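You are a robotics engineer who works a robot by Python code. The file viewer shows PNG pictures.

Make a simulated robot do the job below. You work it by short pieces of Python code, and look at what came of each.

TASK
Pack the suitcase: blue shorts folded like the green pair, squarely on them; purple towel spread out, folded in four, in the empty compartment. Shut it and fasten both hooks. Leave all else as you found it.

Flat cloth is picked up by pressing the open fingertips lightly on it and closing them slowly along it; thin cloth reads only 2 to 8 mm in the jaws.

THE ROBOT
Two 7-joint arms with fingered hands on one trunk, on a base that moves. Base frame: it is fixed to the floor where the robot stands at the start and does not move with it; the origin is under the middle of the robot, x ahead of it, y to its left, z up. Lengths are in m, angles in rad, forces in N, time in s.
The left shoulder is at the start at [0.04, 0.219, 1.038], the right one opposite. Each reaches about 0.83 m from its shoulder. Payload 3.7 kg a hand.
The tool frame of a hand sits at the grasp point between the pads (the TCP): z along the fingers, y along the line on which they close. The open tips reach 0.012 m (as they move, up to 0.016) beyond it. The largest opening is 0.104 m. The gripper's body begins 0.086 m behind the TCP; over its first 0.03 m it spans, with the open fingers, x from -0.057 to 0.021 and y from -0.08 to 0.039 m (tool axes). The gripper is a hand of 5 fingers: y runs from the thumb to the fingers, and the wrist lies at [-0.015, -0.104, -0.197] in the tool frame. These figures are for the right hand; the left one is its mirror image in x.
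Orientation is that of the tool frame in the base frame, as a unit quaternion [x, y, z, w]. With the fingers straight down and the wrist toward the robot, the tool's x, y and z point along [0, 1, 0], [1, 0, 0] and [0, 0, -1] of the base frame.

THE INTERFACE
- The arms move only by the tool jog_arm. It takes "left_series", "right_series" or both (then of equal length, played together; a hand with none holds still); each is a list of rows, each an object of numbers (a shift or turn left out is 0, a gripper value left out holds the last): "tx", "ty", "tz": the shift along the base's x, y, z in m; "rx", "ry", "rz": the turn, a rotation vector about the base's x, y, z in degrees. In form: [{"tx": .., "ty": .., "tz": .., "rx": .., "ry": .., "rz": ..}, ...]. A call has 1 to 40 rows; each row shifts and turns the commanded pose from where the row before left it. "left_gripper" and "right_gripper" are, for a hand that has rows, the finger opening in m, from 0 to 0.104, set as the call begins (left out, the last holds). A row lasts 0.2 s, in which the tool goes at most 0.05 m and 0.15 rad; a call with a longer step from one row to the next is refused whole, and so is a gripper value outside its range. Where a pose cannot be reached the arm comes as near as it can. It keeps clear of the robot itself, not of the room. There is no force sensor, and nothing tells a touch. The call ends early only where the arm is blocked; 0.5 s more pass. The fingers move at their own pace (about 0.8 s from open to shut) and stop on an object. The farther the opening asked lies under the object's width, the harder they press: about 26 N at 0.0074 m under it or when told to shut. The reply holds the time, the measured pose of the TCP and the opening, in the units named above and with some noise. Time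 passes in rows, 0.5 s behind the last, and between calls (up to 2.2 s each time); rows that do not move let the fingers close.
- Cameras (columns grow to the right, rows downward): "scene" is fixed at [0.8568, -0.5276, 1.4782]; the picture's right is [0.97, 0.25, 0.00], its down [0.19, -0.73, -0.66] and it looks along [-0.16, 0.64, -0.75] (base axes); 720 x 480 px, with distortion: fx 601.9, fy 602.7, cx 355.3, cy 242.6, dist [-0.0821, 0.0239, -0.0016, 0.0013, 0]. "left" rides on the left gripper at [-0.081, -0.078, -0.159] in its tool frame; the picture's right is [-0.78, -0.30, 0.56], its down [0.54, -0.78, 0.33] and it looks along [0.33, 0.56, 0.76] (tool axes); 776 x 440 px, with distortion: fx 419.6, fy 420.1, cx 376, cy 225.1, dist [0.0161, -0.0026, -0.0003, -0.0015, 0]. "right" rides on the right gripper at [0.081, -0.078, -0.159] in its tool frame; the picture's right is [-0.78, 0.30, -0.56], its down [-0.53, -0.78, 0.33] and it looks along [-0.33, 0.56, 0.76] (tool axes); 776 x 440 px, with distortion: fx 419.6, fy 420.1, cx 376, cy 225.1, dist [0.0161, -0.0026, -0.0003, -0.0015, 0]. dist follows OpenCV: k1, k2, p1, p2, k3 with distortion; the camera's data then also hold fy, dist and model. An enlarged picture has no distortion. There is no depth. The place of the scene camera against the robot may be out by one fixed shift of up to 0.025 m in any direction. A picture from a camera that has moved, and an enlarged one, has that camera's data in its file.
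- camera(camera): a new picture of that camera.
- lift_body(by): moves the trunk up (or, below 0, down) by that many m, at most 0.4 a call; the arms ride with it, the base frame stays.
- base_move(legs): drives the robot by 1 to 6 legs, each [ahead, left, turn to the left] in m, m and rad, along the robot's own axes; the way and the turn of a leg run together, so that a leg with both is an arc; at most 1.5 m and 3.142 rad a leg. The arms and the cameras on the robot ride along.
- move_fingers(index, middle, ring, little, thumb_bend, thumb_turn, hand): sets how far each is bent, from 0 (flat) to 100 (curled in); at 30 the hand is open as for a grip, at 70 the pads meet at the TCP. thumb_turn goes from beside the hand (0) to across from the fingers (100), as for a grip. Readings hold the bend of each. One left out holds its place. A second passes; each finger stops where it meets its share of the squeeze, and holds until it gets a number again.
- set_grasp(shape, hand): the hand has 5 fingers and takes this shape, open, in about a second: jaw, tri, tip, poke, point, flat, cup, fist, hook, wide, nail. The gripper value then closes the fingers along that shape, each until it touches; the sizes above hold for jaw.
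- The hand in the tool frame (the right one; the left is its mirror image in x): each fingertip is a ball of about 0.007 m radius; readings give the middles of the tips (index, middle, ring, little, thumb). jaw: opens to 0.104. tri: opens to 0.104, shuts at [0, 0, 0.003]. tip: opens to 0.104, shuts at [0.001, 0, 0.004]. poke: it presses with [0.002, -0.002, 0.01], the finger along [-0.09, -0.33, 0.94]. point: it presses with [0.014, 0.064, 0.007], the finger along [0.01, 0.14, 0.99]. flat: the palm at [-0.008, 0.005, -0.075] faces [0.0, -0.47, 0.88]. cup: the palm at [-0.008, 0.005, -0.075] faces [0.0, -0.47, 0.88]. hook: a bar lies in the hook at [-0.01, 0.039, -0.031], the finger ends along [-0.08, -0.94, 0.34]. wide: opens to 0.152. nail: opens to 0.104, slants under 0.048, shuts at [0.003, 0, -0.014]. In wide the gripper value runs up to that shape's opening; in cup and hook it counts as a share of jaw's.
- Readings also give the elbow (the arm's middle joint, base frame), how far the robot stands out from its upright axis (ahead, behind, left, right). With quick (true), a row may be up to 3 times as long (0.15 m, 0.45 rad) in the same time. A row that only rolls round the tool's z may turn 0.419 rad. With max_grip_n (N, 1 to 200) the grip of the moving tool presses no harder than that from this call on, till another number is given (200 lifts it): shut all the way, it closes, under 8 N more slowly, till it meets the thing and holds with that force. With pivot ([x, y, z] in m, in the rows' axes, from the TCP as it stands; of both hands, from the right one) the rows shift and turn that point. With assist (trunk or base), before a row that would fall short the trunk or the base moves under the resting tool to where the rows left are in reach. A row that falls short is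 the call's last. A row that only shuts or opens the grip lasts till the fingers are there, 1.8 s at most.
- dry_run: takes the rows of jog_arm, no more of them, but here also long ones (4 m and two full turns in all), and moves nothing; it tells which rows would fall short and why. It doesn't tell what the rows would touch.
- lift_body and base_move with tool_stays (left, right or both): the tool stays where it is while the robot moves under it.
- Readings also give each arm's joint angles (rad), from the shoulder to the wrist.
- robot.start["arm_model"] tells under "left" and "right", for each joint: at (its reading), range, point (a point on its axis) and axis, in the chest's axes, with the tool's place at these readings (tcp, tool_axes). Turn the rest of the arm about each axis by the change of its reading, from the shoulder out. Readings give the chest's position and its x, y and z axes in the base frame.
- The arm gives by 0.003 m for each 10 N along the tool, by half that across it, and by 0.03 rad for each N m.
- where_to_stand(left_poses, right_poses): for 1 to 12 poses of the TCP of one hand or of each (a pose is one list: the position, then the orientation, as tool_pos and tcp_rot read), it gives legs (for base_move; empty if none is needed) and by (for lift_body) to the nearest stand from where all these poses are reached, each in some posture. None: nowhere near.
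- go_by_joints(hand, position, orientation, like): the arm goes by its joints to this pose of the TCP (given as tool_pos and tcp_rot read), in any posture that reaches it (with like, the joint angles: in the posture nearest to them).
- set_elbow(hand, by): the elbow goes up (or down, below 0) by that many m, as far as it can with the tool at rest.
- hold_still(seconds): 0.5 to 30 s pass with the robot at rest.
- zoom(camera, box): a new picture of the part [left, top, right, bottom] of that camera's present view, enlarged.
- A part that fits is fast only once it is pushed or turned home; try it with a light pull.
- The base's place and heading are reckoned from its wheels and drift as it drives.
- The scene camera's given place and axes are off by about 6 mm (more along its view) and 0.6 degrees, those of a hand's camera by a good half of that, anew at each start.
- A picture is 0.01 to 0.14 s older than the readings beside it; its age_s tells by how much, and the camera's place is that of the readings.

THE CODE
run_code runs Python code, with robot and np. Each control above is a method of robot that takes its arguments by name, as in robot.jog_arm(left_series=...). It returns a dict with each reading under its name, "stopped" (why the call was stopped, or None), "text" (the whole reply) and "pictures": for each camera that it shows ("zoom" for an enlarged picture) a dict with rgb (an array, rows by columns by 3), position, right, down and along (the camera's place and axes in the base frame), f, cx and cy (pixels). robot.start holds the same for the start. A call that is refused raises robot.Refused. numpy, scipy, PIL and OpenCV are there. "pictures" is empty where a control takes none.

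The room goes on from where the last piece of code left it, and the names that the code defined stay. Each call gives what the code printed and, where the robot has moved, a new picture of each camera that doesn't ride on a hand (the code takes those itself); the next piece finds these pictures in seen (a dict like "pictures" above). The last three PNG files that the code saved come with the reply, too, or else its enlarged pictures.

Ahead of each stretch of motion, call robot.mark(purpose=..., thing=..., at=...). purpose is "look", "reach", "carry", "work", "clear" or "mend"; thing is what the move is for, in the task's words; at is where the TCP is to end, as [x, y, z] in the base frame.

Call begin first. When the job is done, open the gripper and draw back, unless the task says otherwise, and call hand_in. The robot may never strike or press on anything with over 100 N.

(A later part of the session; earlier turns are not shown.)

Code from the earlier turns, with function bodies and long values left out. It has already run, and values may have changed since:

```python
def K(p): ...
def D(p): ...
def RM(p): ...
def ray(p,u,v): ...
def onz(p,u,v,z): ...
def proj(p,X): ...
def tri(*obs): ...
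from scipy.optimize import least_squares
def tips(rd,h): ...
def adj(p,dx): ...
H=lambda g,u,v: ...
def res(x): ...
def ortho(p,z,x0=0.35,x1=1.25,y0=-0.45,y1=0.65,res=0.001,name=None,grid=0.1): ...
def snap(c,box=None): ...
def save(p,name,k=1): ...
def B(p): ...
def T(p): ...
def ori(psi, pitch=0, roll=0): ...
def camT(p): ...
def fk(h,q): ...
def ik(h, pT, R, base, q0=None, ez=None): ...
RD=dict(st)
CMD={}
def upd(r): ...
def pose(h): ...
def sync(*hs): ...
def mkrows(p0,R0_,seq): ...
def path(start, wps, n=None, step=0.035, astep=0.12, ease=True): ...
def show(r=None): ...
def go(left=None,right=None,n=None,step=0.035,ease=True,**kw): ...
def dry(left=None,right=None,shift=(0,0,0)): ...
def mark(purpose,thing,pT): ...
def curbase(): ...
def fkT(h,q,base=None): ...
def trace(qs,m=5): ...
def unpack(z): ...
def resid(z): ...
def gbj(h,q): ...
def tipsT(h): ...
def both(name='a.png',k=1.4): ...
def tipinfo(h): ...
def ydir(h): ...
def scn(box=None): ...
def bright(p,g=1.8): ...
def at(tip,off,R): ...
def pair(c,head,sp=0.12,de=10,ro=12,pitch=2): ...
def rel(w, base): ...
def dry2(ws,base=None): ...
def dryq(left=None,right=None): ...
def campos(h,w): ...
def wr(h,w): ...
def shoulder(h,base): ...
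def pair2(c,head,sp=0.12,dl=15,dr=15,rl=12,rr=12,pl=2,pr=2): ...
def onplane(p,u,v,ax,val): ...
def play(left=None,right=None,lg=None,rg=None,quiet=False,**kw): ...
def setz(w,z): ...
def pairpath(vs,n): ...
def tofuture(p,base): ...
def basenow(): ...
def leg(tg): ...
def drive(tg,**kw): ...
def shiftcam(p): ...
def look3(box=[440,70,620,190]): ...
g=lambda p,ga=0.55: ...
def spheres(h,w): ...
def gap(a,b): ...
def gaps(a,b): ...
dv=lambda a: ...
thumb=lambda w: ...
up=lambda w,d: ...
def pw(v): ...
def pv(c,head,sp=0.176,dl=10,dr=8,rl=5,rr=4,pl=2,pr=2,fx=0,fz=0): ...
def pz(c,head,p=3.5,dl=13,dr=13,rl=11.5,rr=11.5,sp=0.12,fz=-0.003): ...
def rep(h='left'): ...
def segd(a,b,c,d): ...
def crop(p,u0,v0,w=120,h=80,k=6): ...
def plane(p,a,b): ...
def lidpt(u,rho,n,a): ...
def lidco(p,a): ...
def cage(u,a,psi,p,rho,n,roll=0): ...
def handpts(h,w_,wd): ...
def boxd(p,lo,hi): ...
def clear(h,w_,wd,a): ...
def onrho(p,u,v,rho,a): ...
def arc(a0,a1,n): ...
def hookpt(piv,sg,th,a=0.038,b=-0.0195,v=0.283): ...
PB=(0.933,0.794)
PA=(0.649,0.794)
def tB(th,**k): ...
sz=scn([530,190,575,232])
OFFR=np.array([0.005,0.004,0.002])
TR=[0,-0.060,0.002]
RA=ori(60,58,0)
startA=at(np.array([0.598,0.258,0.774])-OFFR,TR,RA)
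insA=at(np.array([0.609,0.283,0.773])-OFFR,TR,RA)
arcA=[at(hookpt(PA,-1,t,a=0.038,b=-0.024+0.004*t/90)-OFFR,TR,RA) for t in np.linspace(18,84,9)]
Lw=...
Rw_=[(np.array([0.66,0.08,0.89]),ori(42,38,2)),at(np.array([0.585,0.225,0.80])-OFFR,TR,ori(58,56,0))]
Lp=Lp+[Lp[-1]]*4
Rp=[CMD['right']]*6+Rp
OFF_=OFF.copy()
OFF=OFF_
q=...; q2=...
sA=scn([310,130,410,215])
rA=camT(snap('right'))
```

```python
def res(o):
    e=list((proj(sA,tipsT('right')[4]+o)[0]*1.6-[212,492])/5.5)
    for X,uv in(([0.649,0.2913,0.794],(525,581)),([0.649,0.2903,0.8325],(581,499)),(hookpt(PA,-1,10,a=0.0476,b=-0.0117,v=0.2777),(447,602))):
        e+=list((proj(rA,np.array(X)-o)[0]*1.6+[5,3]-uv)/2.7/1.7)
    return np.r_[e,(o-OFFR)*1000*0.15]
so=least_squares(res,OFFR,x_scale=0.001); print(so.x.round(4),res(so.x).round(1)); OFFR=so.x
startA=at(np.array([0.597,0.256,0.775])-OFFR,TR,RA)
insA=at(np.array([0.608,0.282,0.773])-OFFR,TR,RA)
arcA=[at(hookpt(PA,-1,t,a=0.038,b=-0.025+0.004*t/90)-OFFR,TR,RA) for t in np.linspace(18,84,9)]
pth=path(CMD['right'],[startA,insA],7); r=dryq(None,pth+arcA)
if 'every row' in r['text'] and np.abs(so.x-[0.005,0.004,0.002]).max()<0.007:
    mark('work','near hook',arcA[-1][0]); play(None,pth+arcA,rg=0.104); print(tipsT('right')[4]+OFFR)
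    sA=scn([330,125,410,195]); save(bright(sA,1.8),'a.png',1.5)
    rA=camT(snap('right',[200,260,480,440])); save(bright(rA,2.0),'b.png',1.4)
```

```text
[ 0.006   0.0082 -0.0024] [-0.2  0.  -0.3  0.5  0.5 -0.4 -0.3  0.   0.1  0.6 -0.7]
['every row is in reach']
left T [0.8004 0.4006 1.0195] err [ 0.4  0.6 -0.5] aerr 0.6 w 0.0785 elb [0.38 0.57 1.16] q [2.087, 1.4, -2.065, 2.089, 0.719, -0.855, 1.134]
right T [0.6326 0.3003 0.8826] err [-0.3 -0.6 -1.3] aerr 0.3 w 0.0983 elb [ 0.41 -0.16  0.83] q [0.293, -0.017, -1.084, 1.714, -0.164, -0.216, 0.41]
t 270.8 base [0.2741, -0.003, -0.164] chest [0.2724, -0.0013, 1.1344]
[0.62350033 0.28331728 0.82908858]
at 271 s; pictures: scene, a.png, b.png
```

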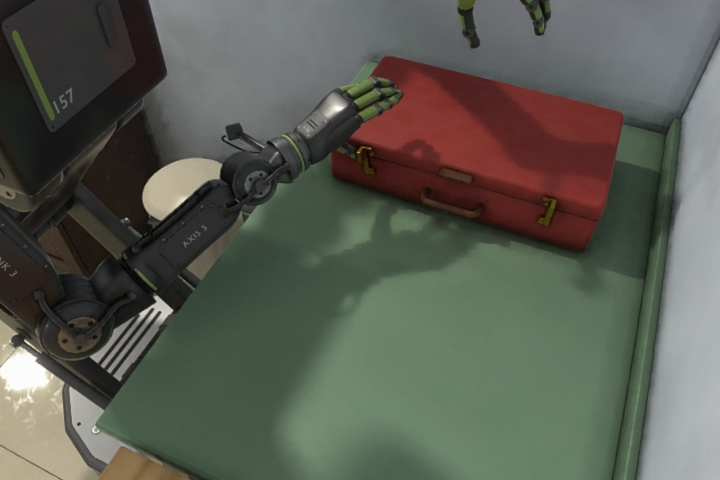

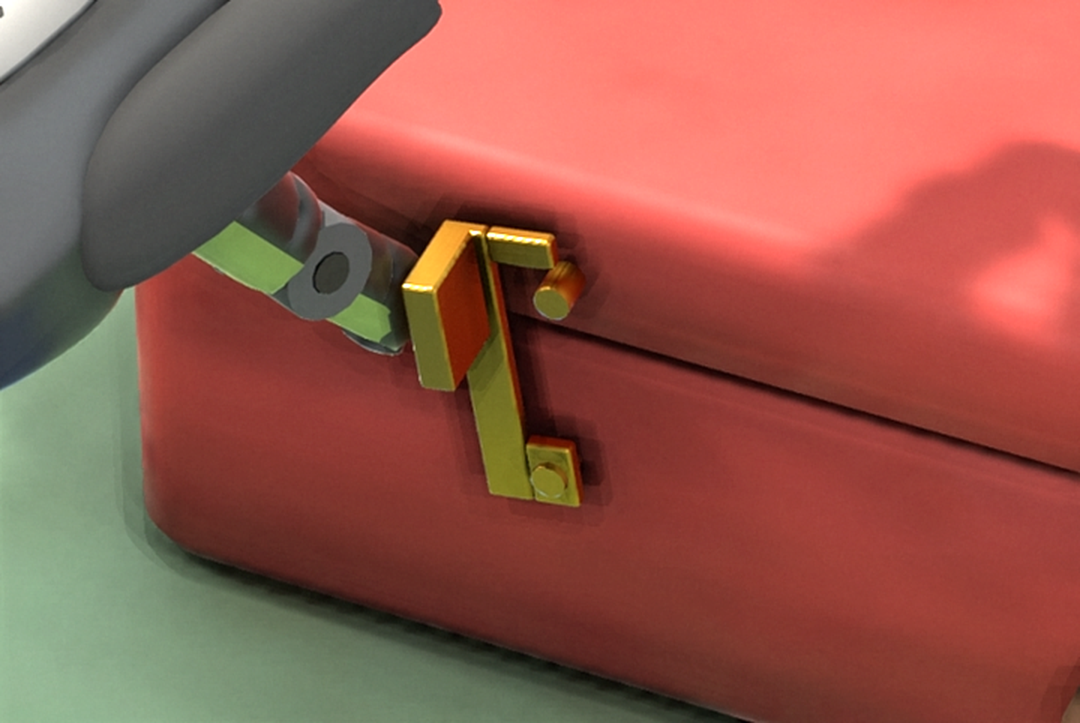

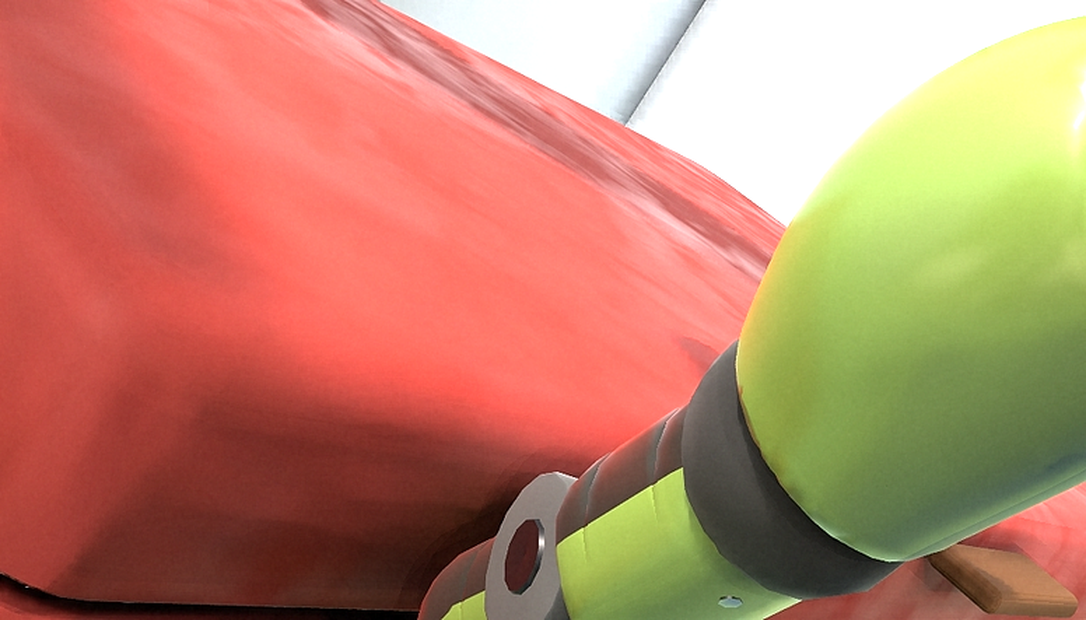

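```python
w=CMD['right']; tgt=(w[0]+[0.0082,0,0.002],w[1])
mark('work','near hook',tgt[0]); go(right=[tgt],n=3,rg=0.104)
sA=scn([345,135,395,180]); save(bright(sA,1.8),'a.png',1.5)
for th in (85,90):
    print(th,[ (proj(sA,hookpt(PA,-1,th,a=a,b=b,v=0.2925))[0]*1.5).round().tolist() for a,b in((-0.006,-0.0042),(0.03,-0.0042),(0.0,0.0))])
```

```text
left T [0.7999 0.4006 1.0198] err [-0.1  0.6 -0.2] aerr 0.6 w 0.0785 elb [0.38 0.57 1.16] q [2.087, 1.4, -2.065, 2.089, 0.719, -0.855, 1.134]
right T [0.6408 0.3    0.885 ] err [-0.4 -0.8 -0.9] aerr 0.3 w 0.1035 elb [ 0.41 -0.16  0.84] q [0.319, -0.017, -1.08, 1.7, -0.147, -0.218, 0.417]
t 271.8 base [0.2741, -0.0031, -0.164] chest [0.2719, -0.0014, 1.1344]
85 [[529.0, 619.0], [507.0, 349.0], [563.0, 583.0]]
90 [[524.0, 615.0], [531.0, 352.0], [563.0, 583.0]]
at 272 s; pictures: scene, a.png
```

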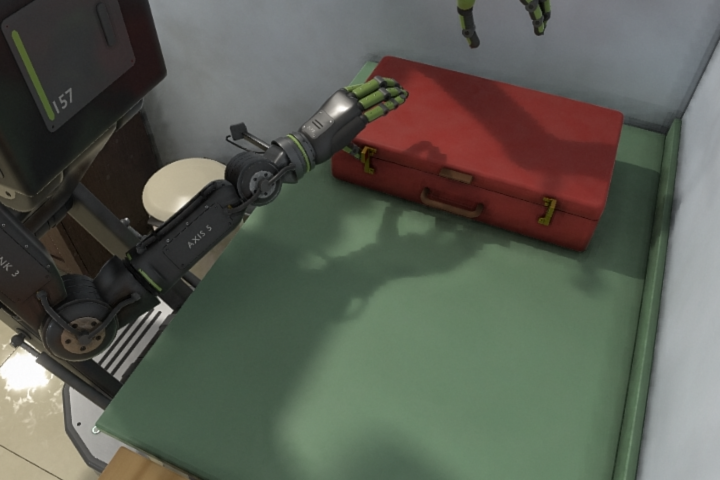

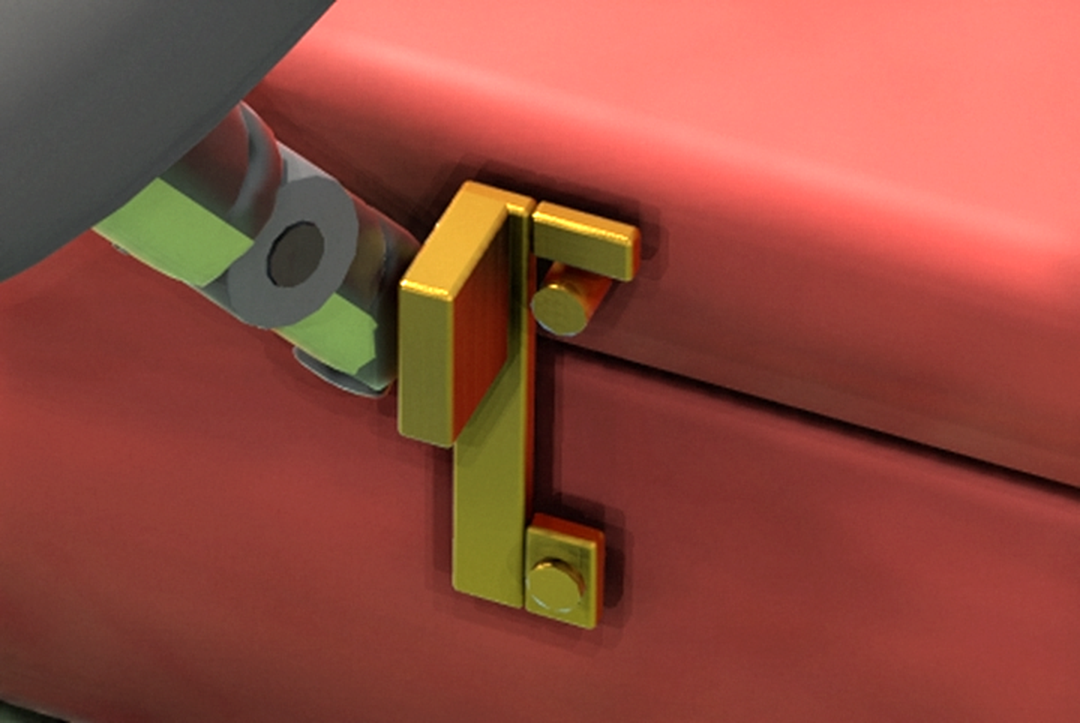

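```python
w=CMD['right']; way=[(w[0]+[-0.012,-0.03,0.008],w[1]),(np.array([0.61,0.17,0.93]),ori(48,48,0)),(np.array([0.62,0.04,0.97]),ori(30,35,0))]
pth=path(CMD['right'],way,11); r=dryq(None,pth)
if 'every row' in r['text']:
    mark('clear','suitcase',way[-1][0]); play(None,pth,rg=0.104)
    save(bright(scn([315,45,640,262]),1.5),'a.png',2)
    save(np.hstack([bright(scn([345,135,395,180]),1.8),bright(scn([525,188,575,233]),1.8)]),'b.png',1)
    f_=scn(); save(np.hstack([robot.start['pictures']['scene']['rgb'],f_['rgb']]),'c.png',1)
```

```text
['right hand would fall short: row 9, 10, 11 (row 9: joint 4 at its end (1 is at the shoulder); short by 0.018 m and 0.052 rad; the last pose is in reach with the trunk moved by -0.2 m; with assist the robot looks for a place from which the rows are in reach)']
at 272 s; pictures: scene
```

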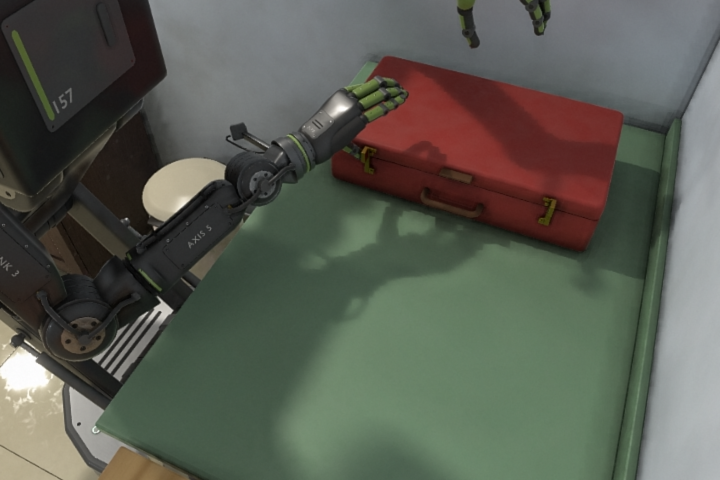

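```python
w=CMD['right']; way=[(w[0]+[-0.012,-0.03,0.008],w[1]),(np.array([0.635,0.17,0.91]),ori(50,48,0)),(np.array([0.68,0.04,0.925]),ori(35,32,0))]
pth=path(CMD['right'],way,11); r=dryq(None,pth)
if 'every row' in r['text']:
    mark('clear','suitcase',way[-1][0]); play(None,pth,rg=0.104)
    save(bright(scn([315,45,640,262]),1.5),'a.png',2)
    save(np.hstack([bright(scn([345,135,395,180]),1.8),bright(scn([525,188,575,233]),1.8)]),'b.png',1)
    f_=scn(); save(np.hstack([robot.start['pictures']['scene']['rgb'],f_['rgb']]),'c.png',1)
```

```text
['every row is in reach']
left T [0.8    0.4006 1.0198] err [-0.   0.6 -0.2] aerr 0.6 w 0.0785 elb [0.38 0.57 1.16] q [2.089, 1.403, -2.065, 2.087, 0.723, -0.853, 1.129]
right T [0.6795 0.0392 0.9244] err [-0.5 -0.8 -0.6] aerr 0.2 w 0.0981 elb [ 0.43 -0.31  0.87] q [0.407, 0.457, -0.789, 2.395, 0.154, -1.161, 0.532]
t 275.1 base [0.2741, -0.0031, -0.164] chest [0.2724, -0.0026, 1.1338]
at 275 s; pictures: scene, a.png, b.png, c.png
```

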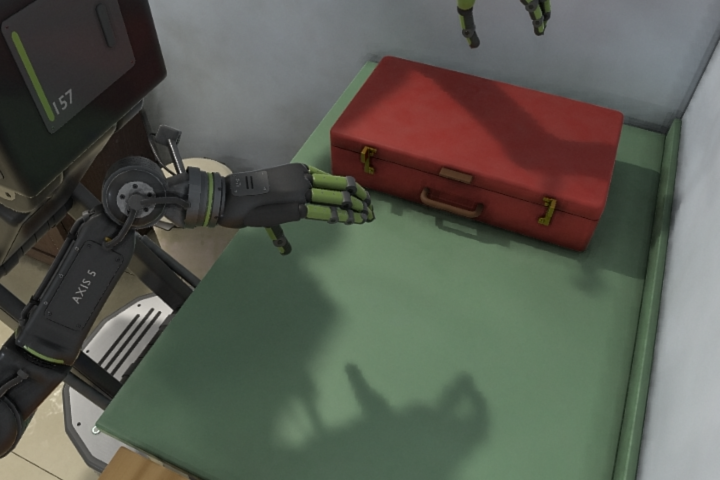

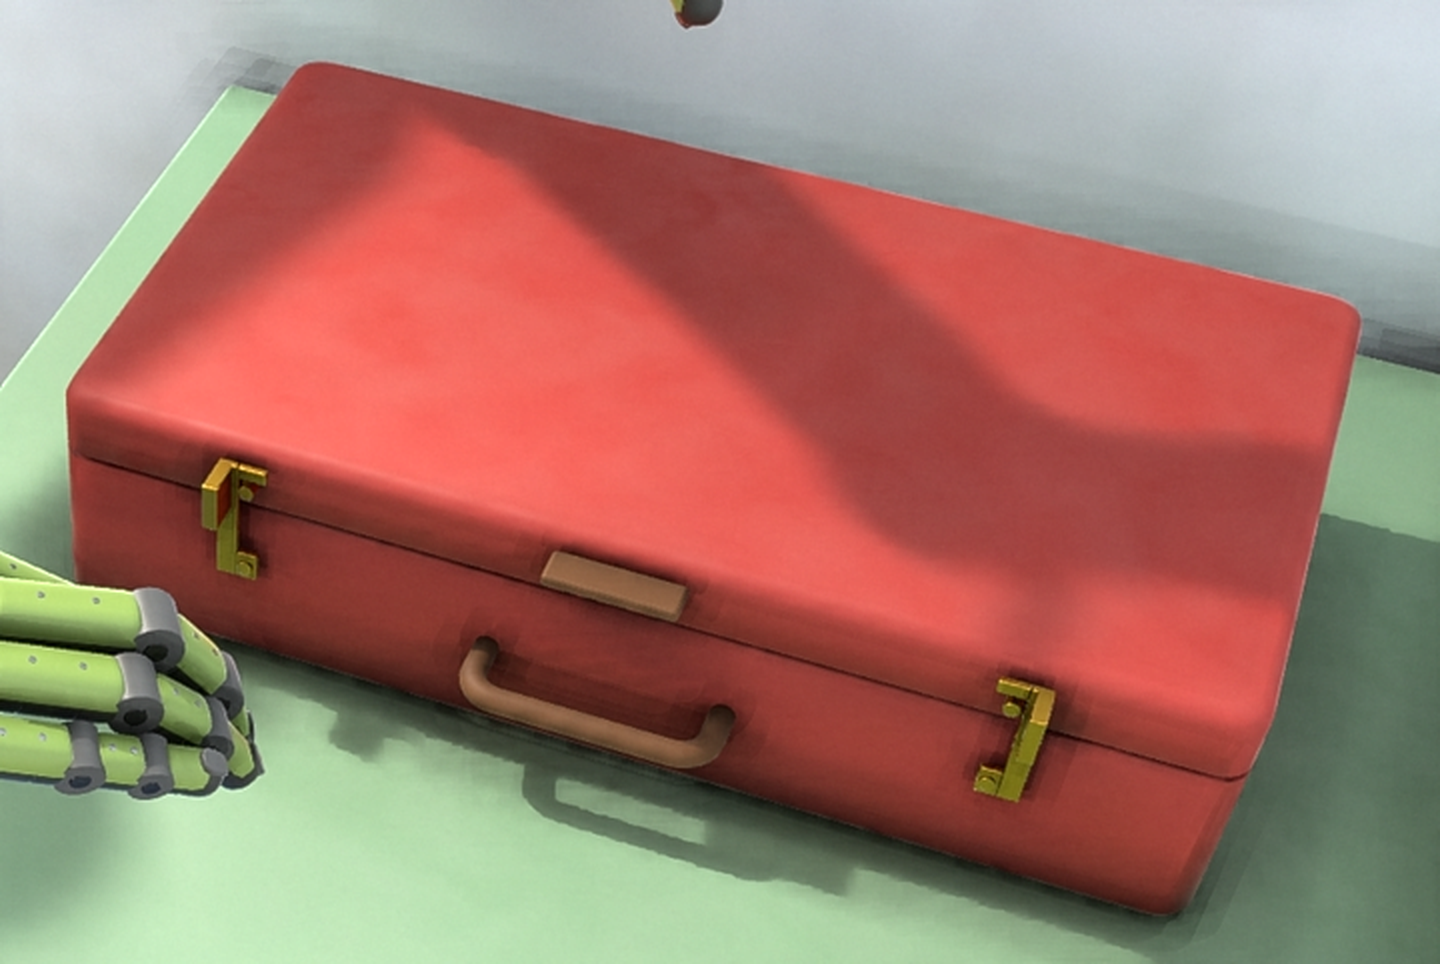

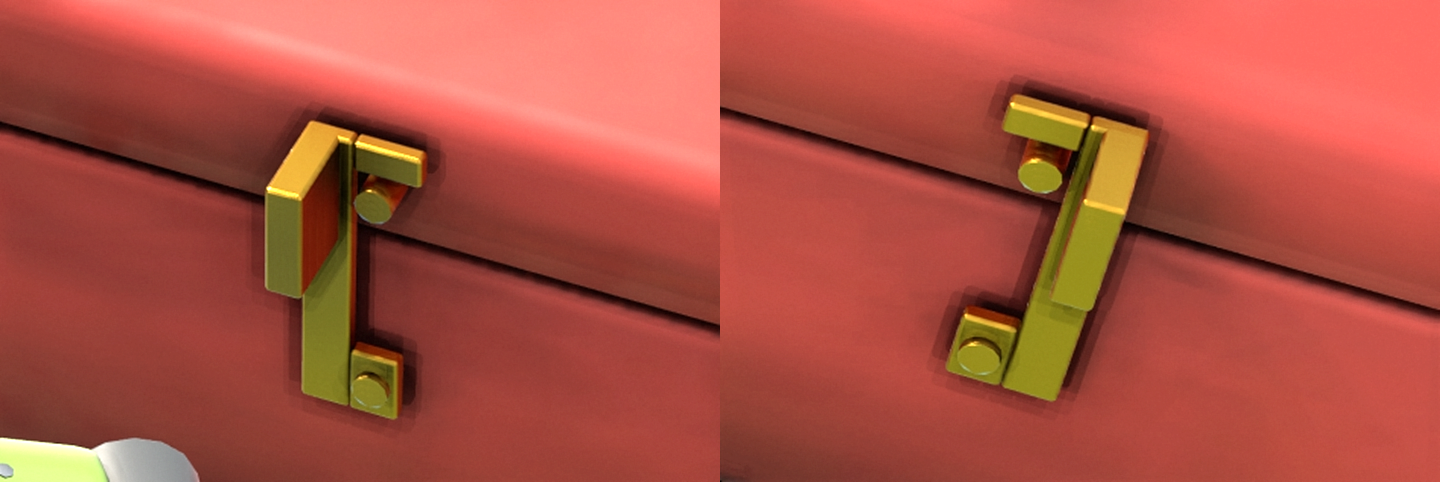

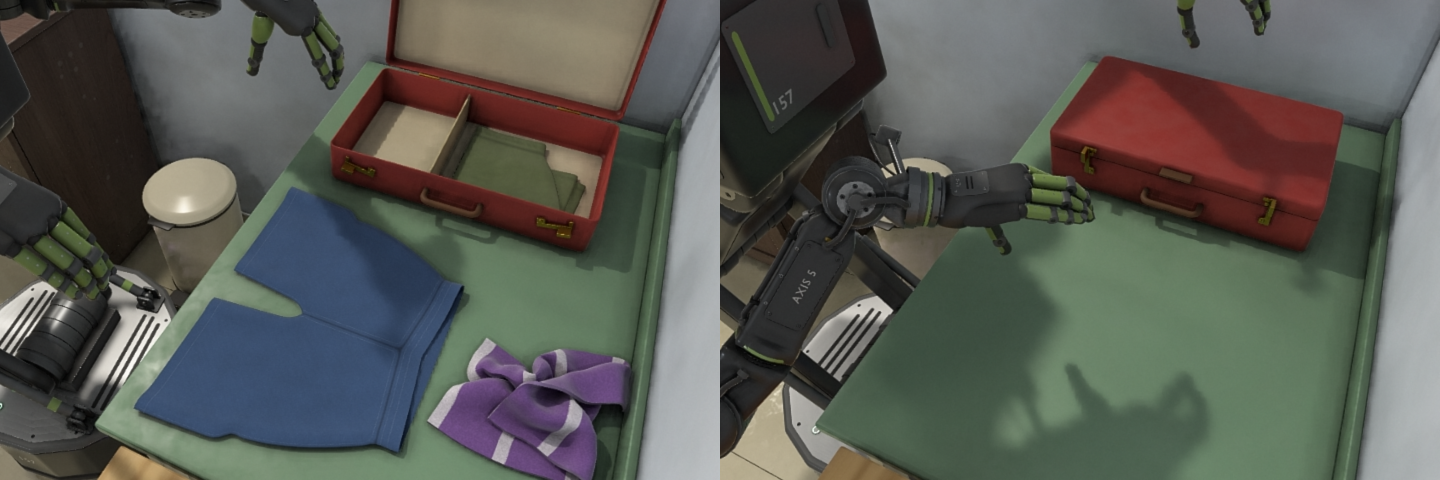

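Request:
hand_in()

```text
Handed in.
```

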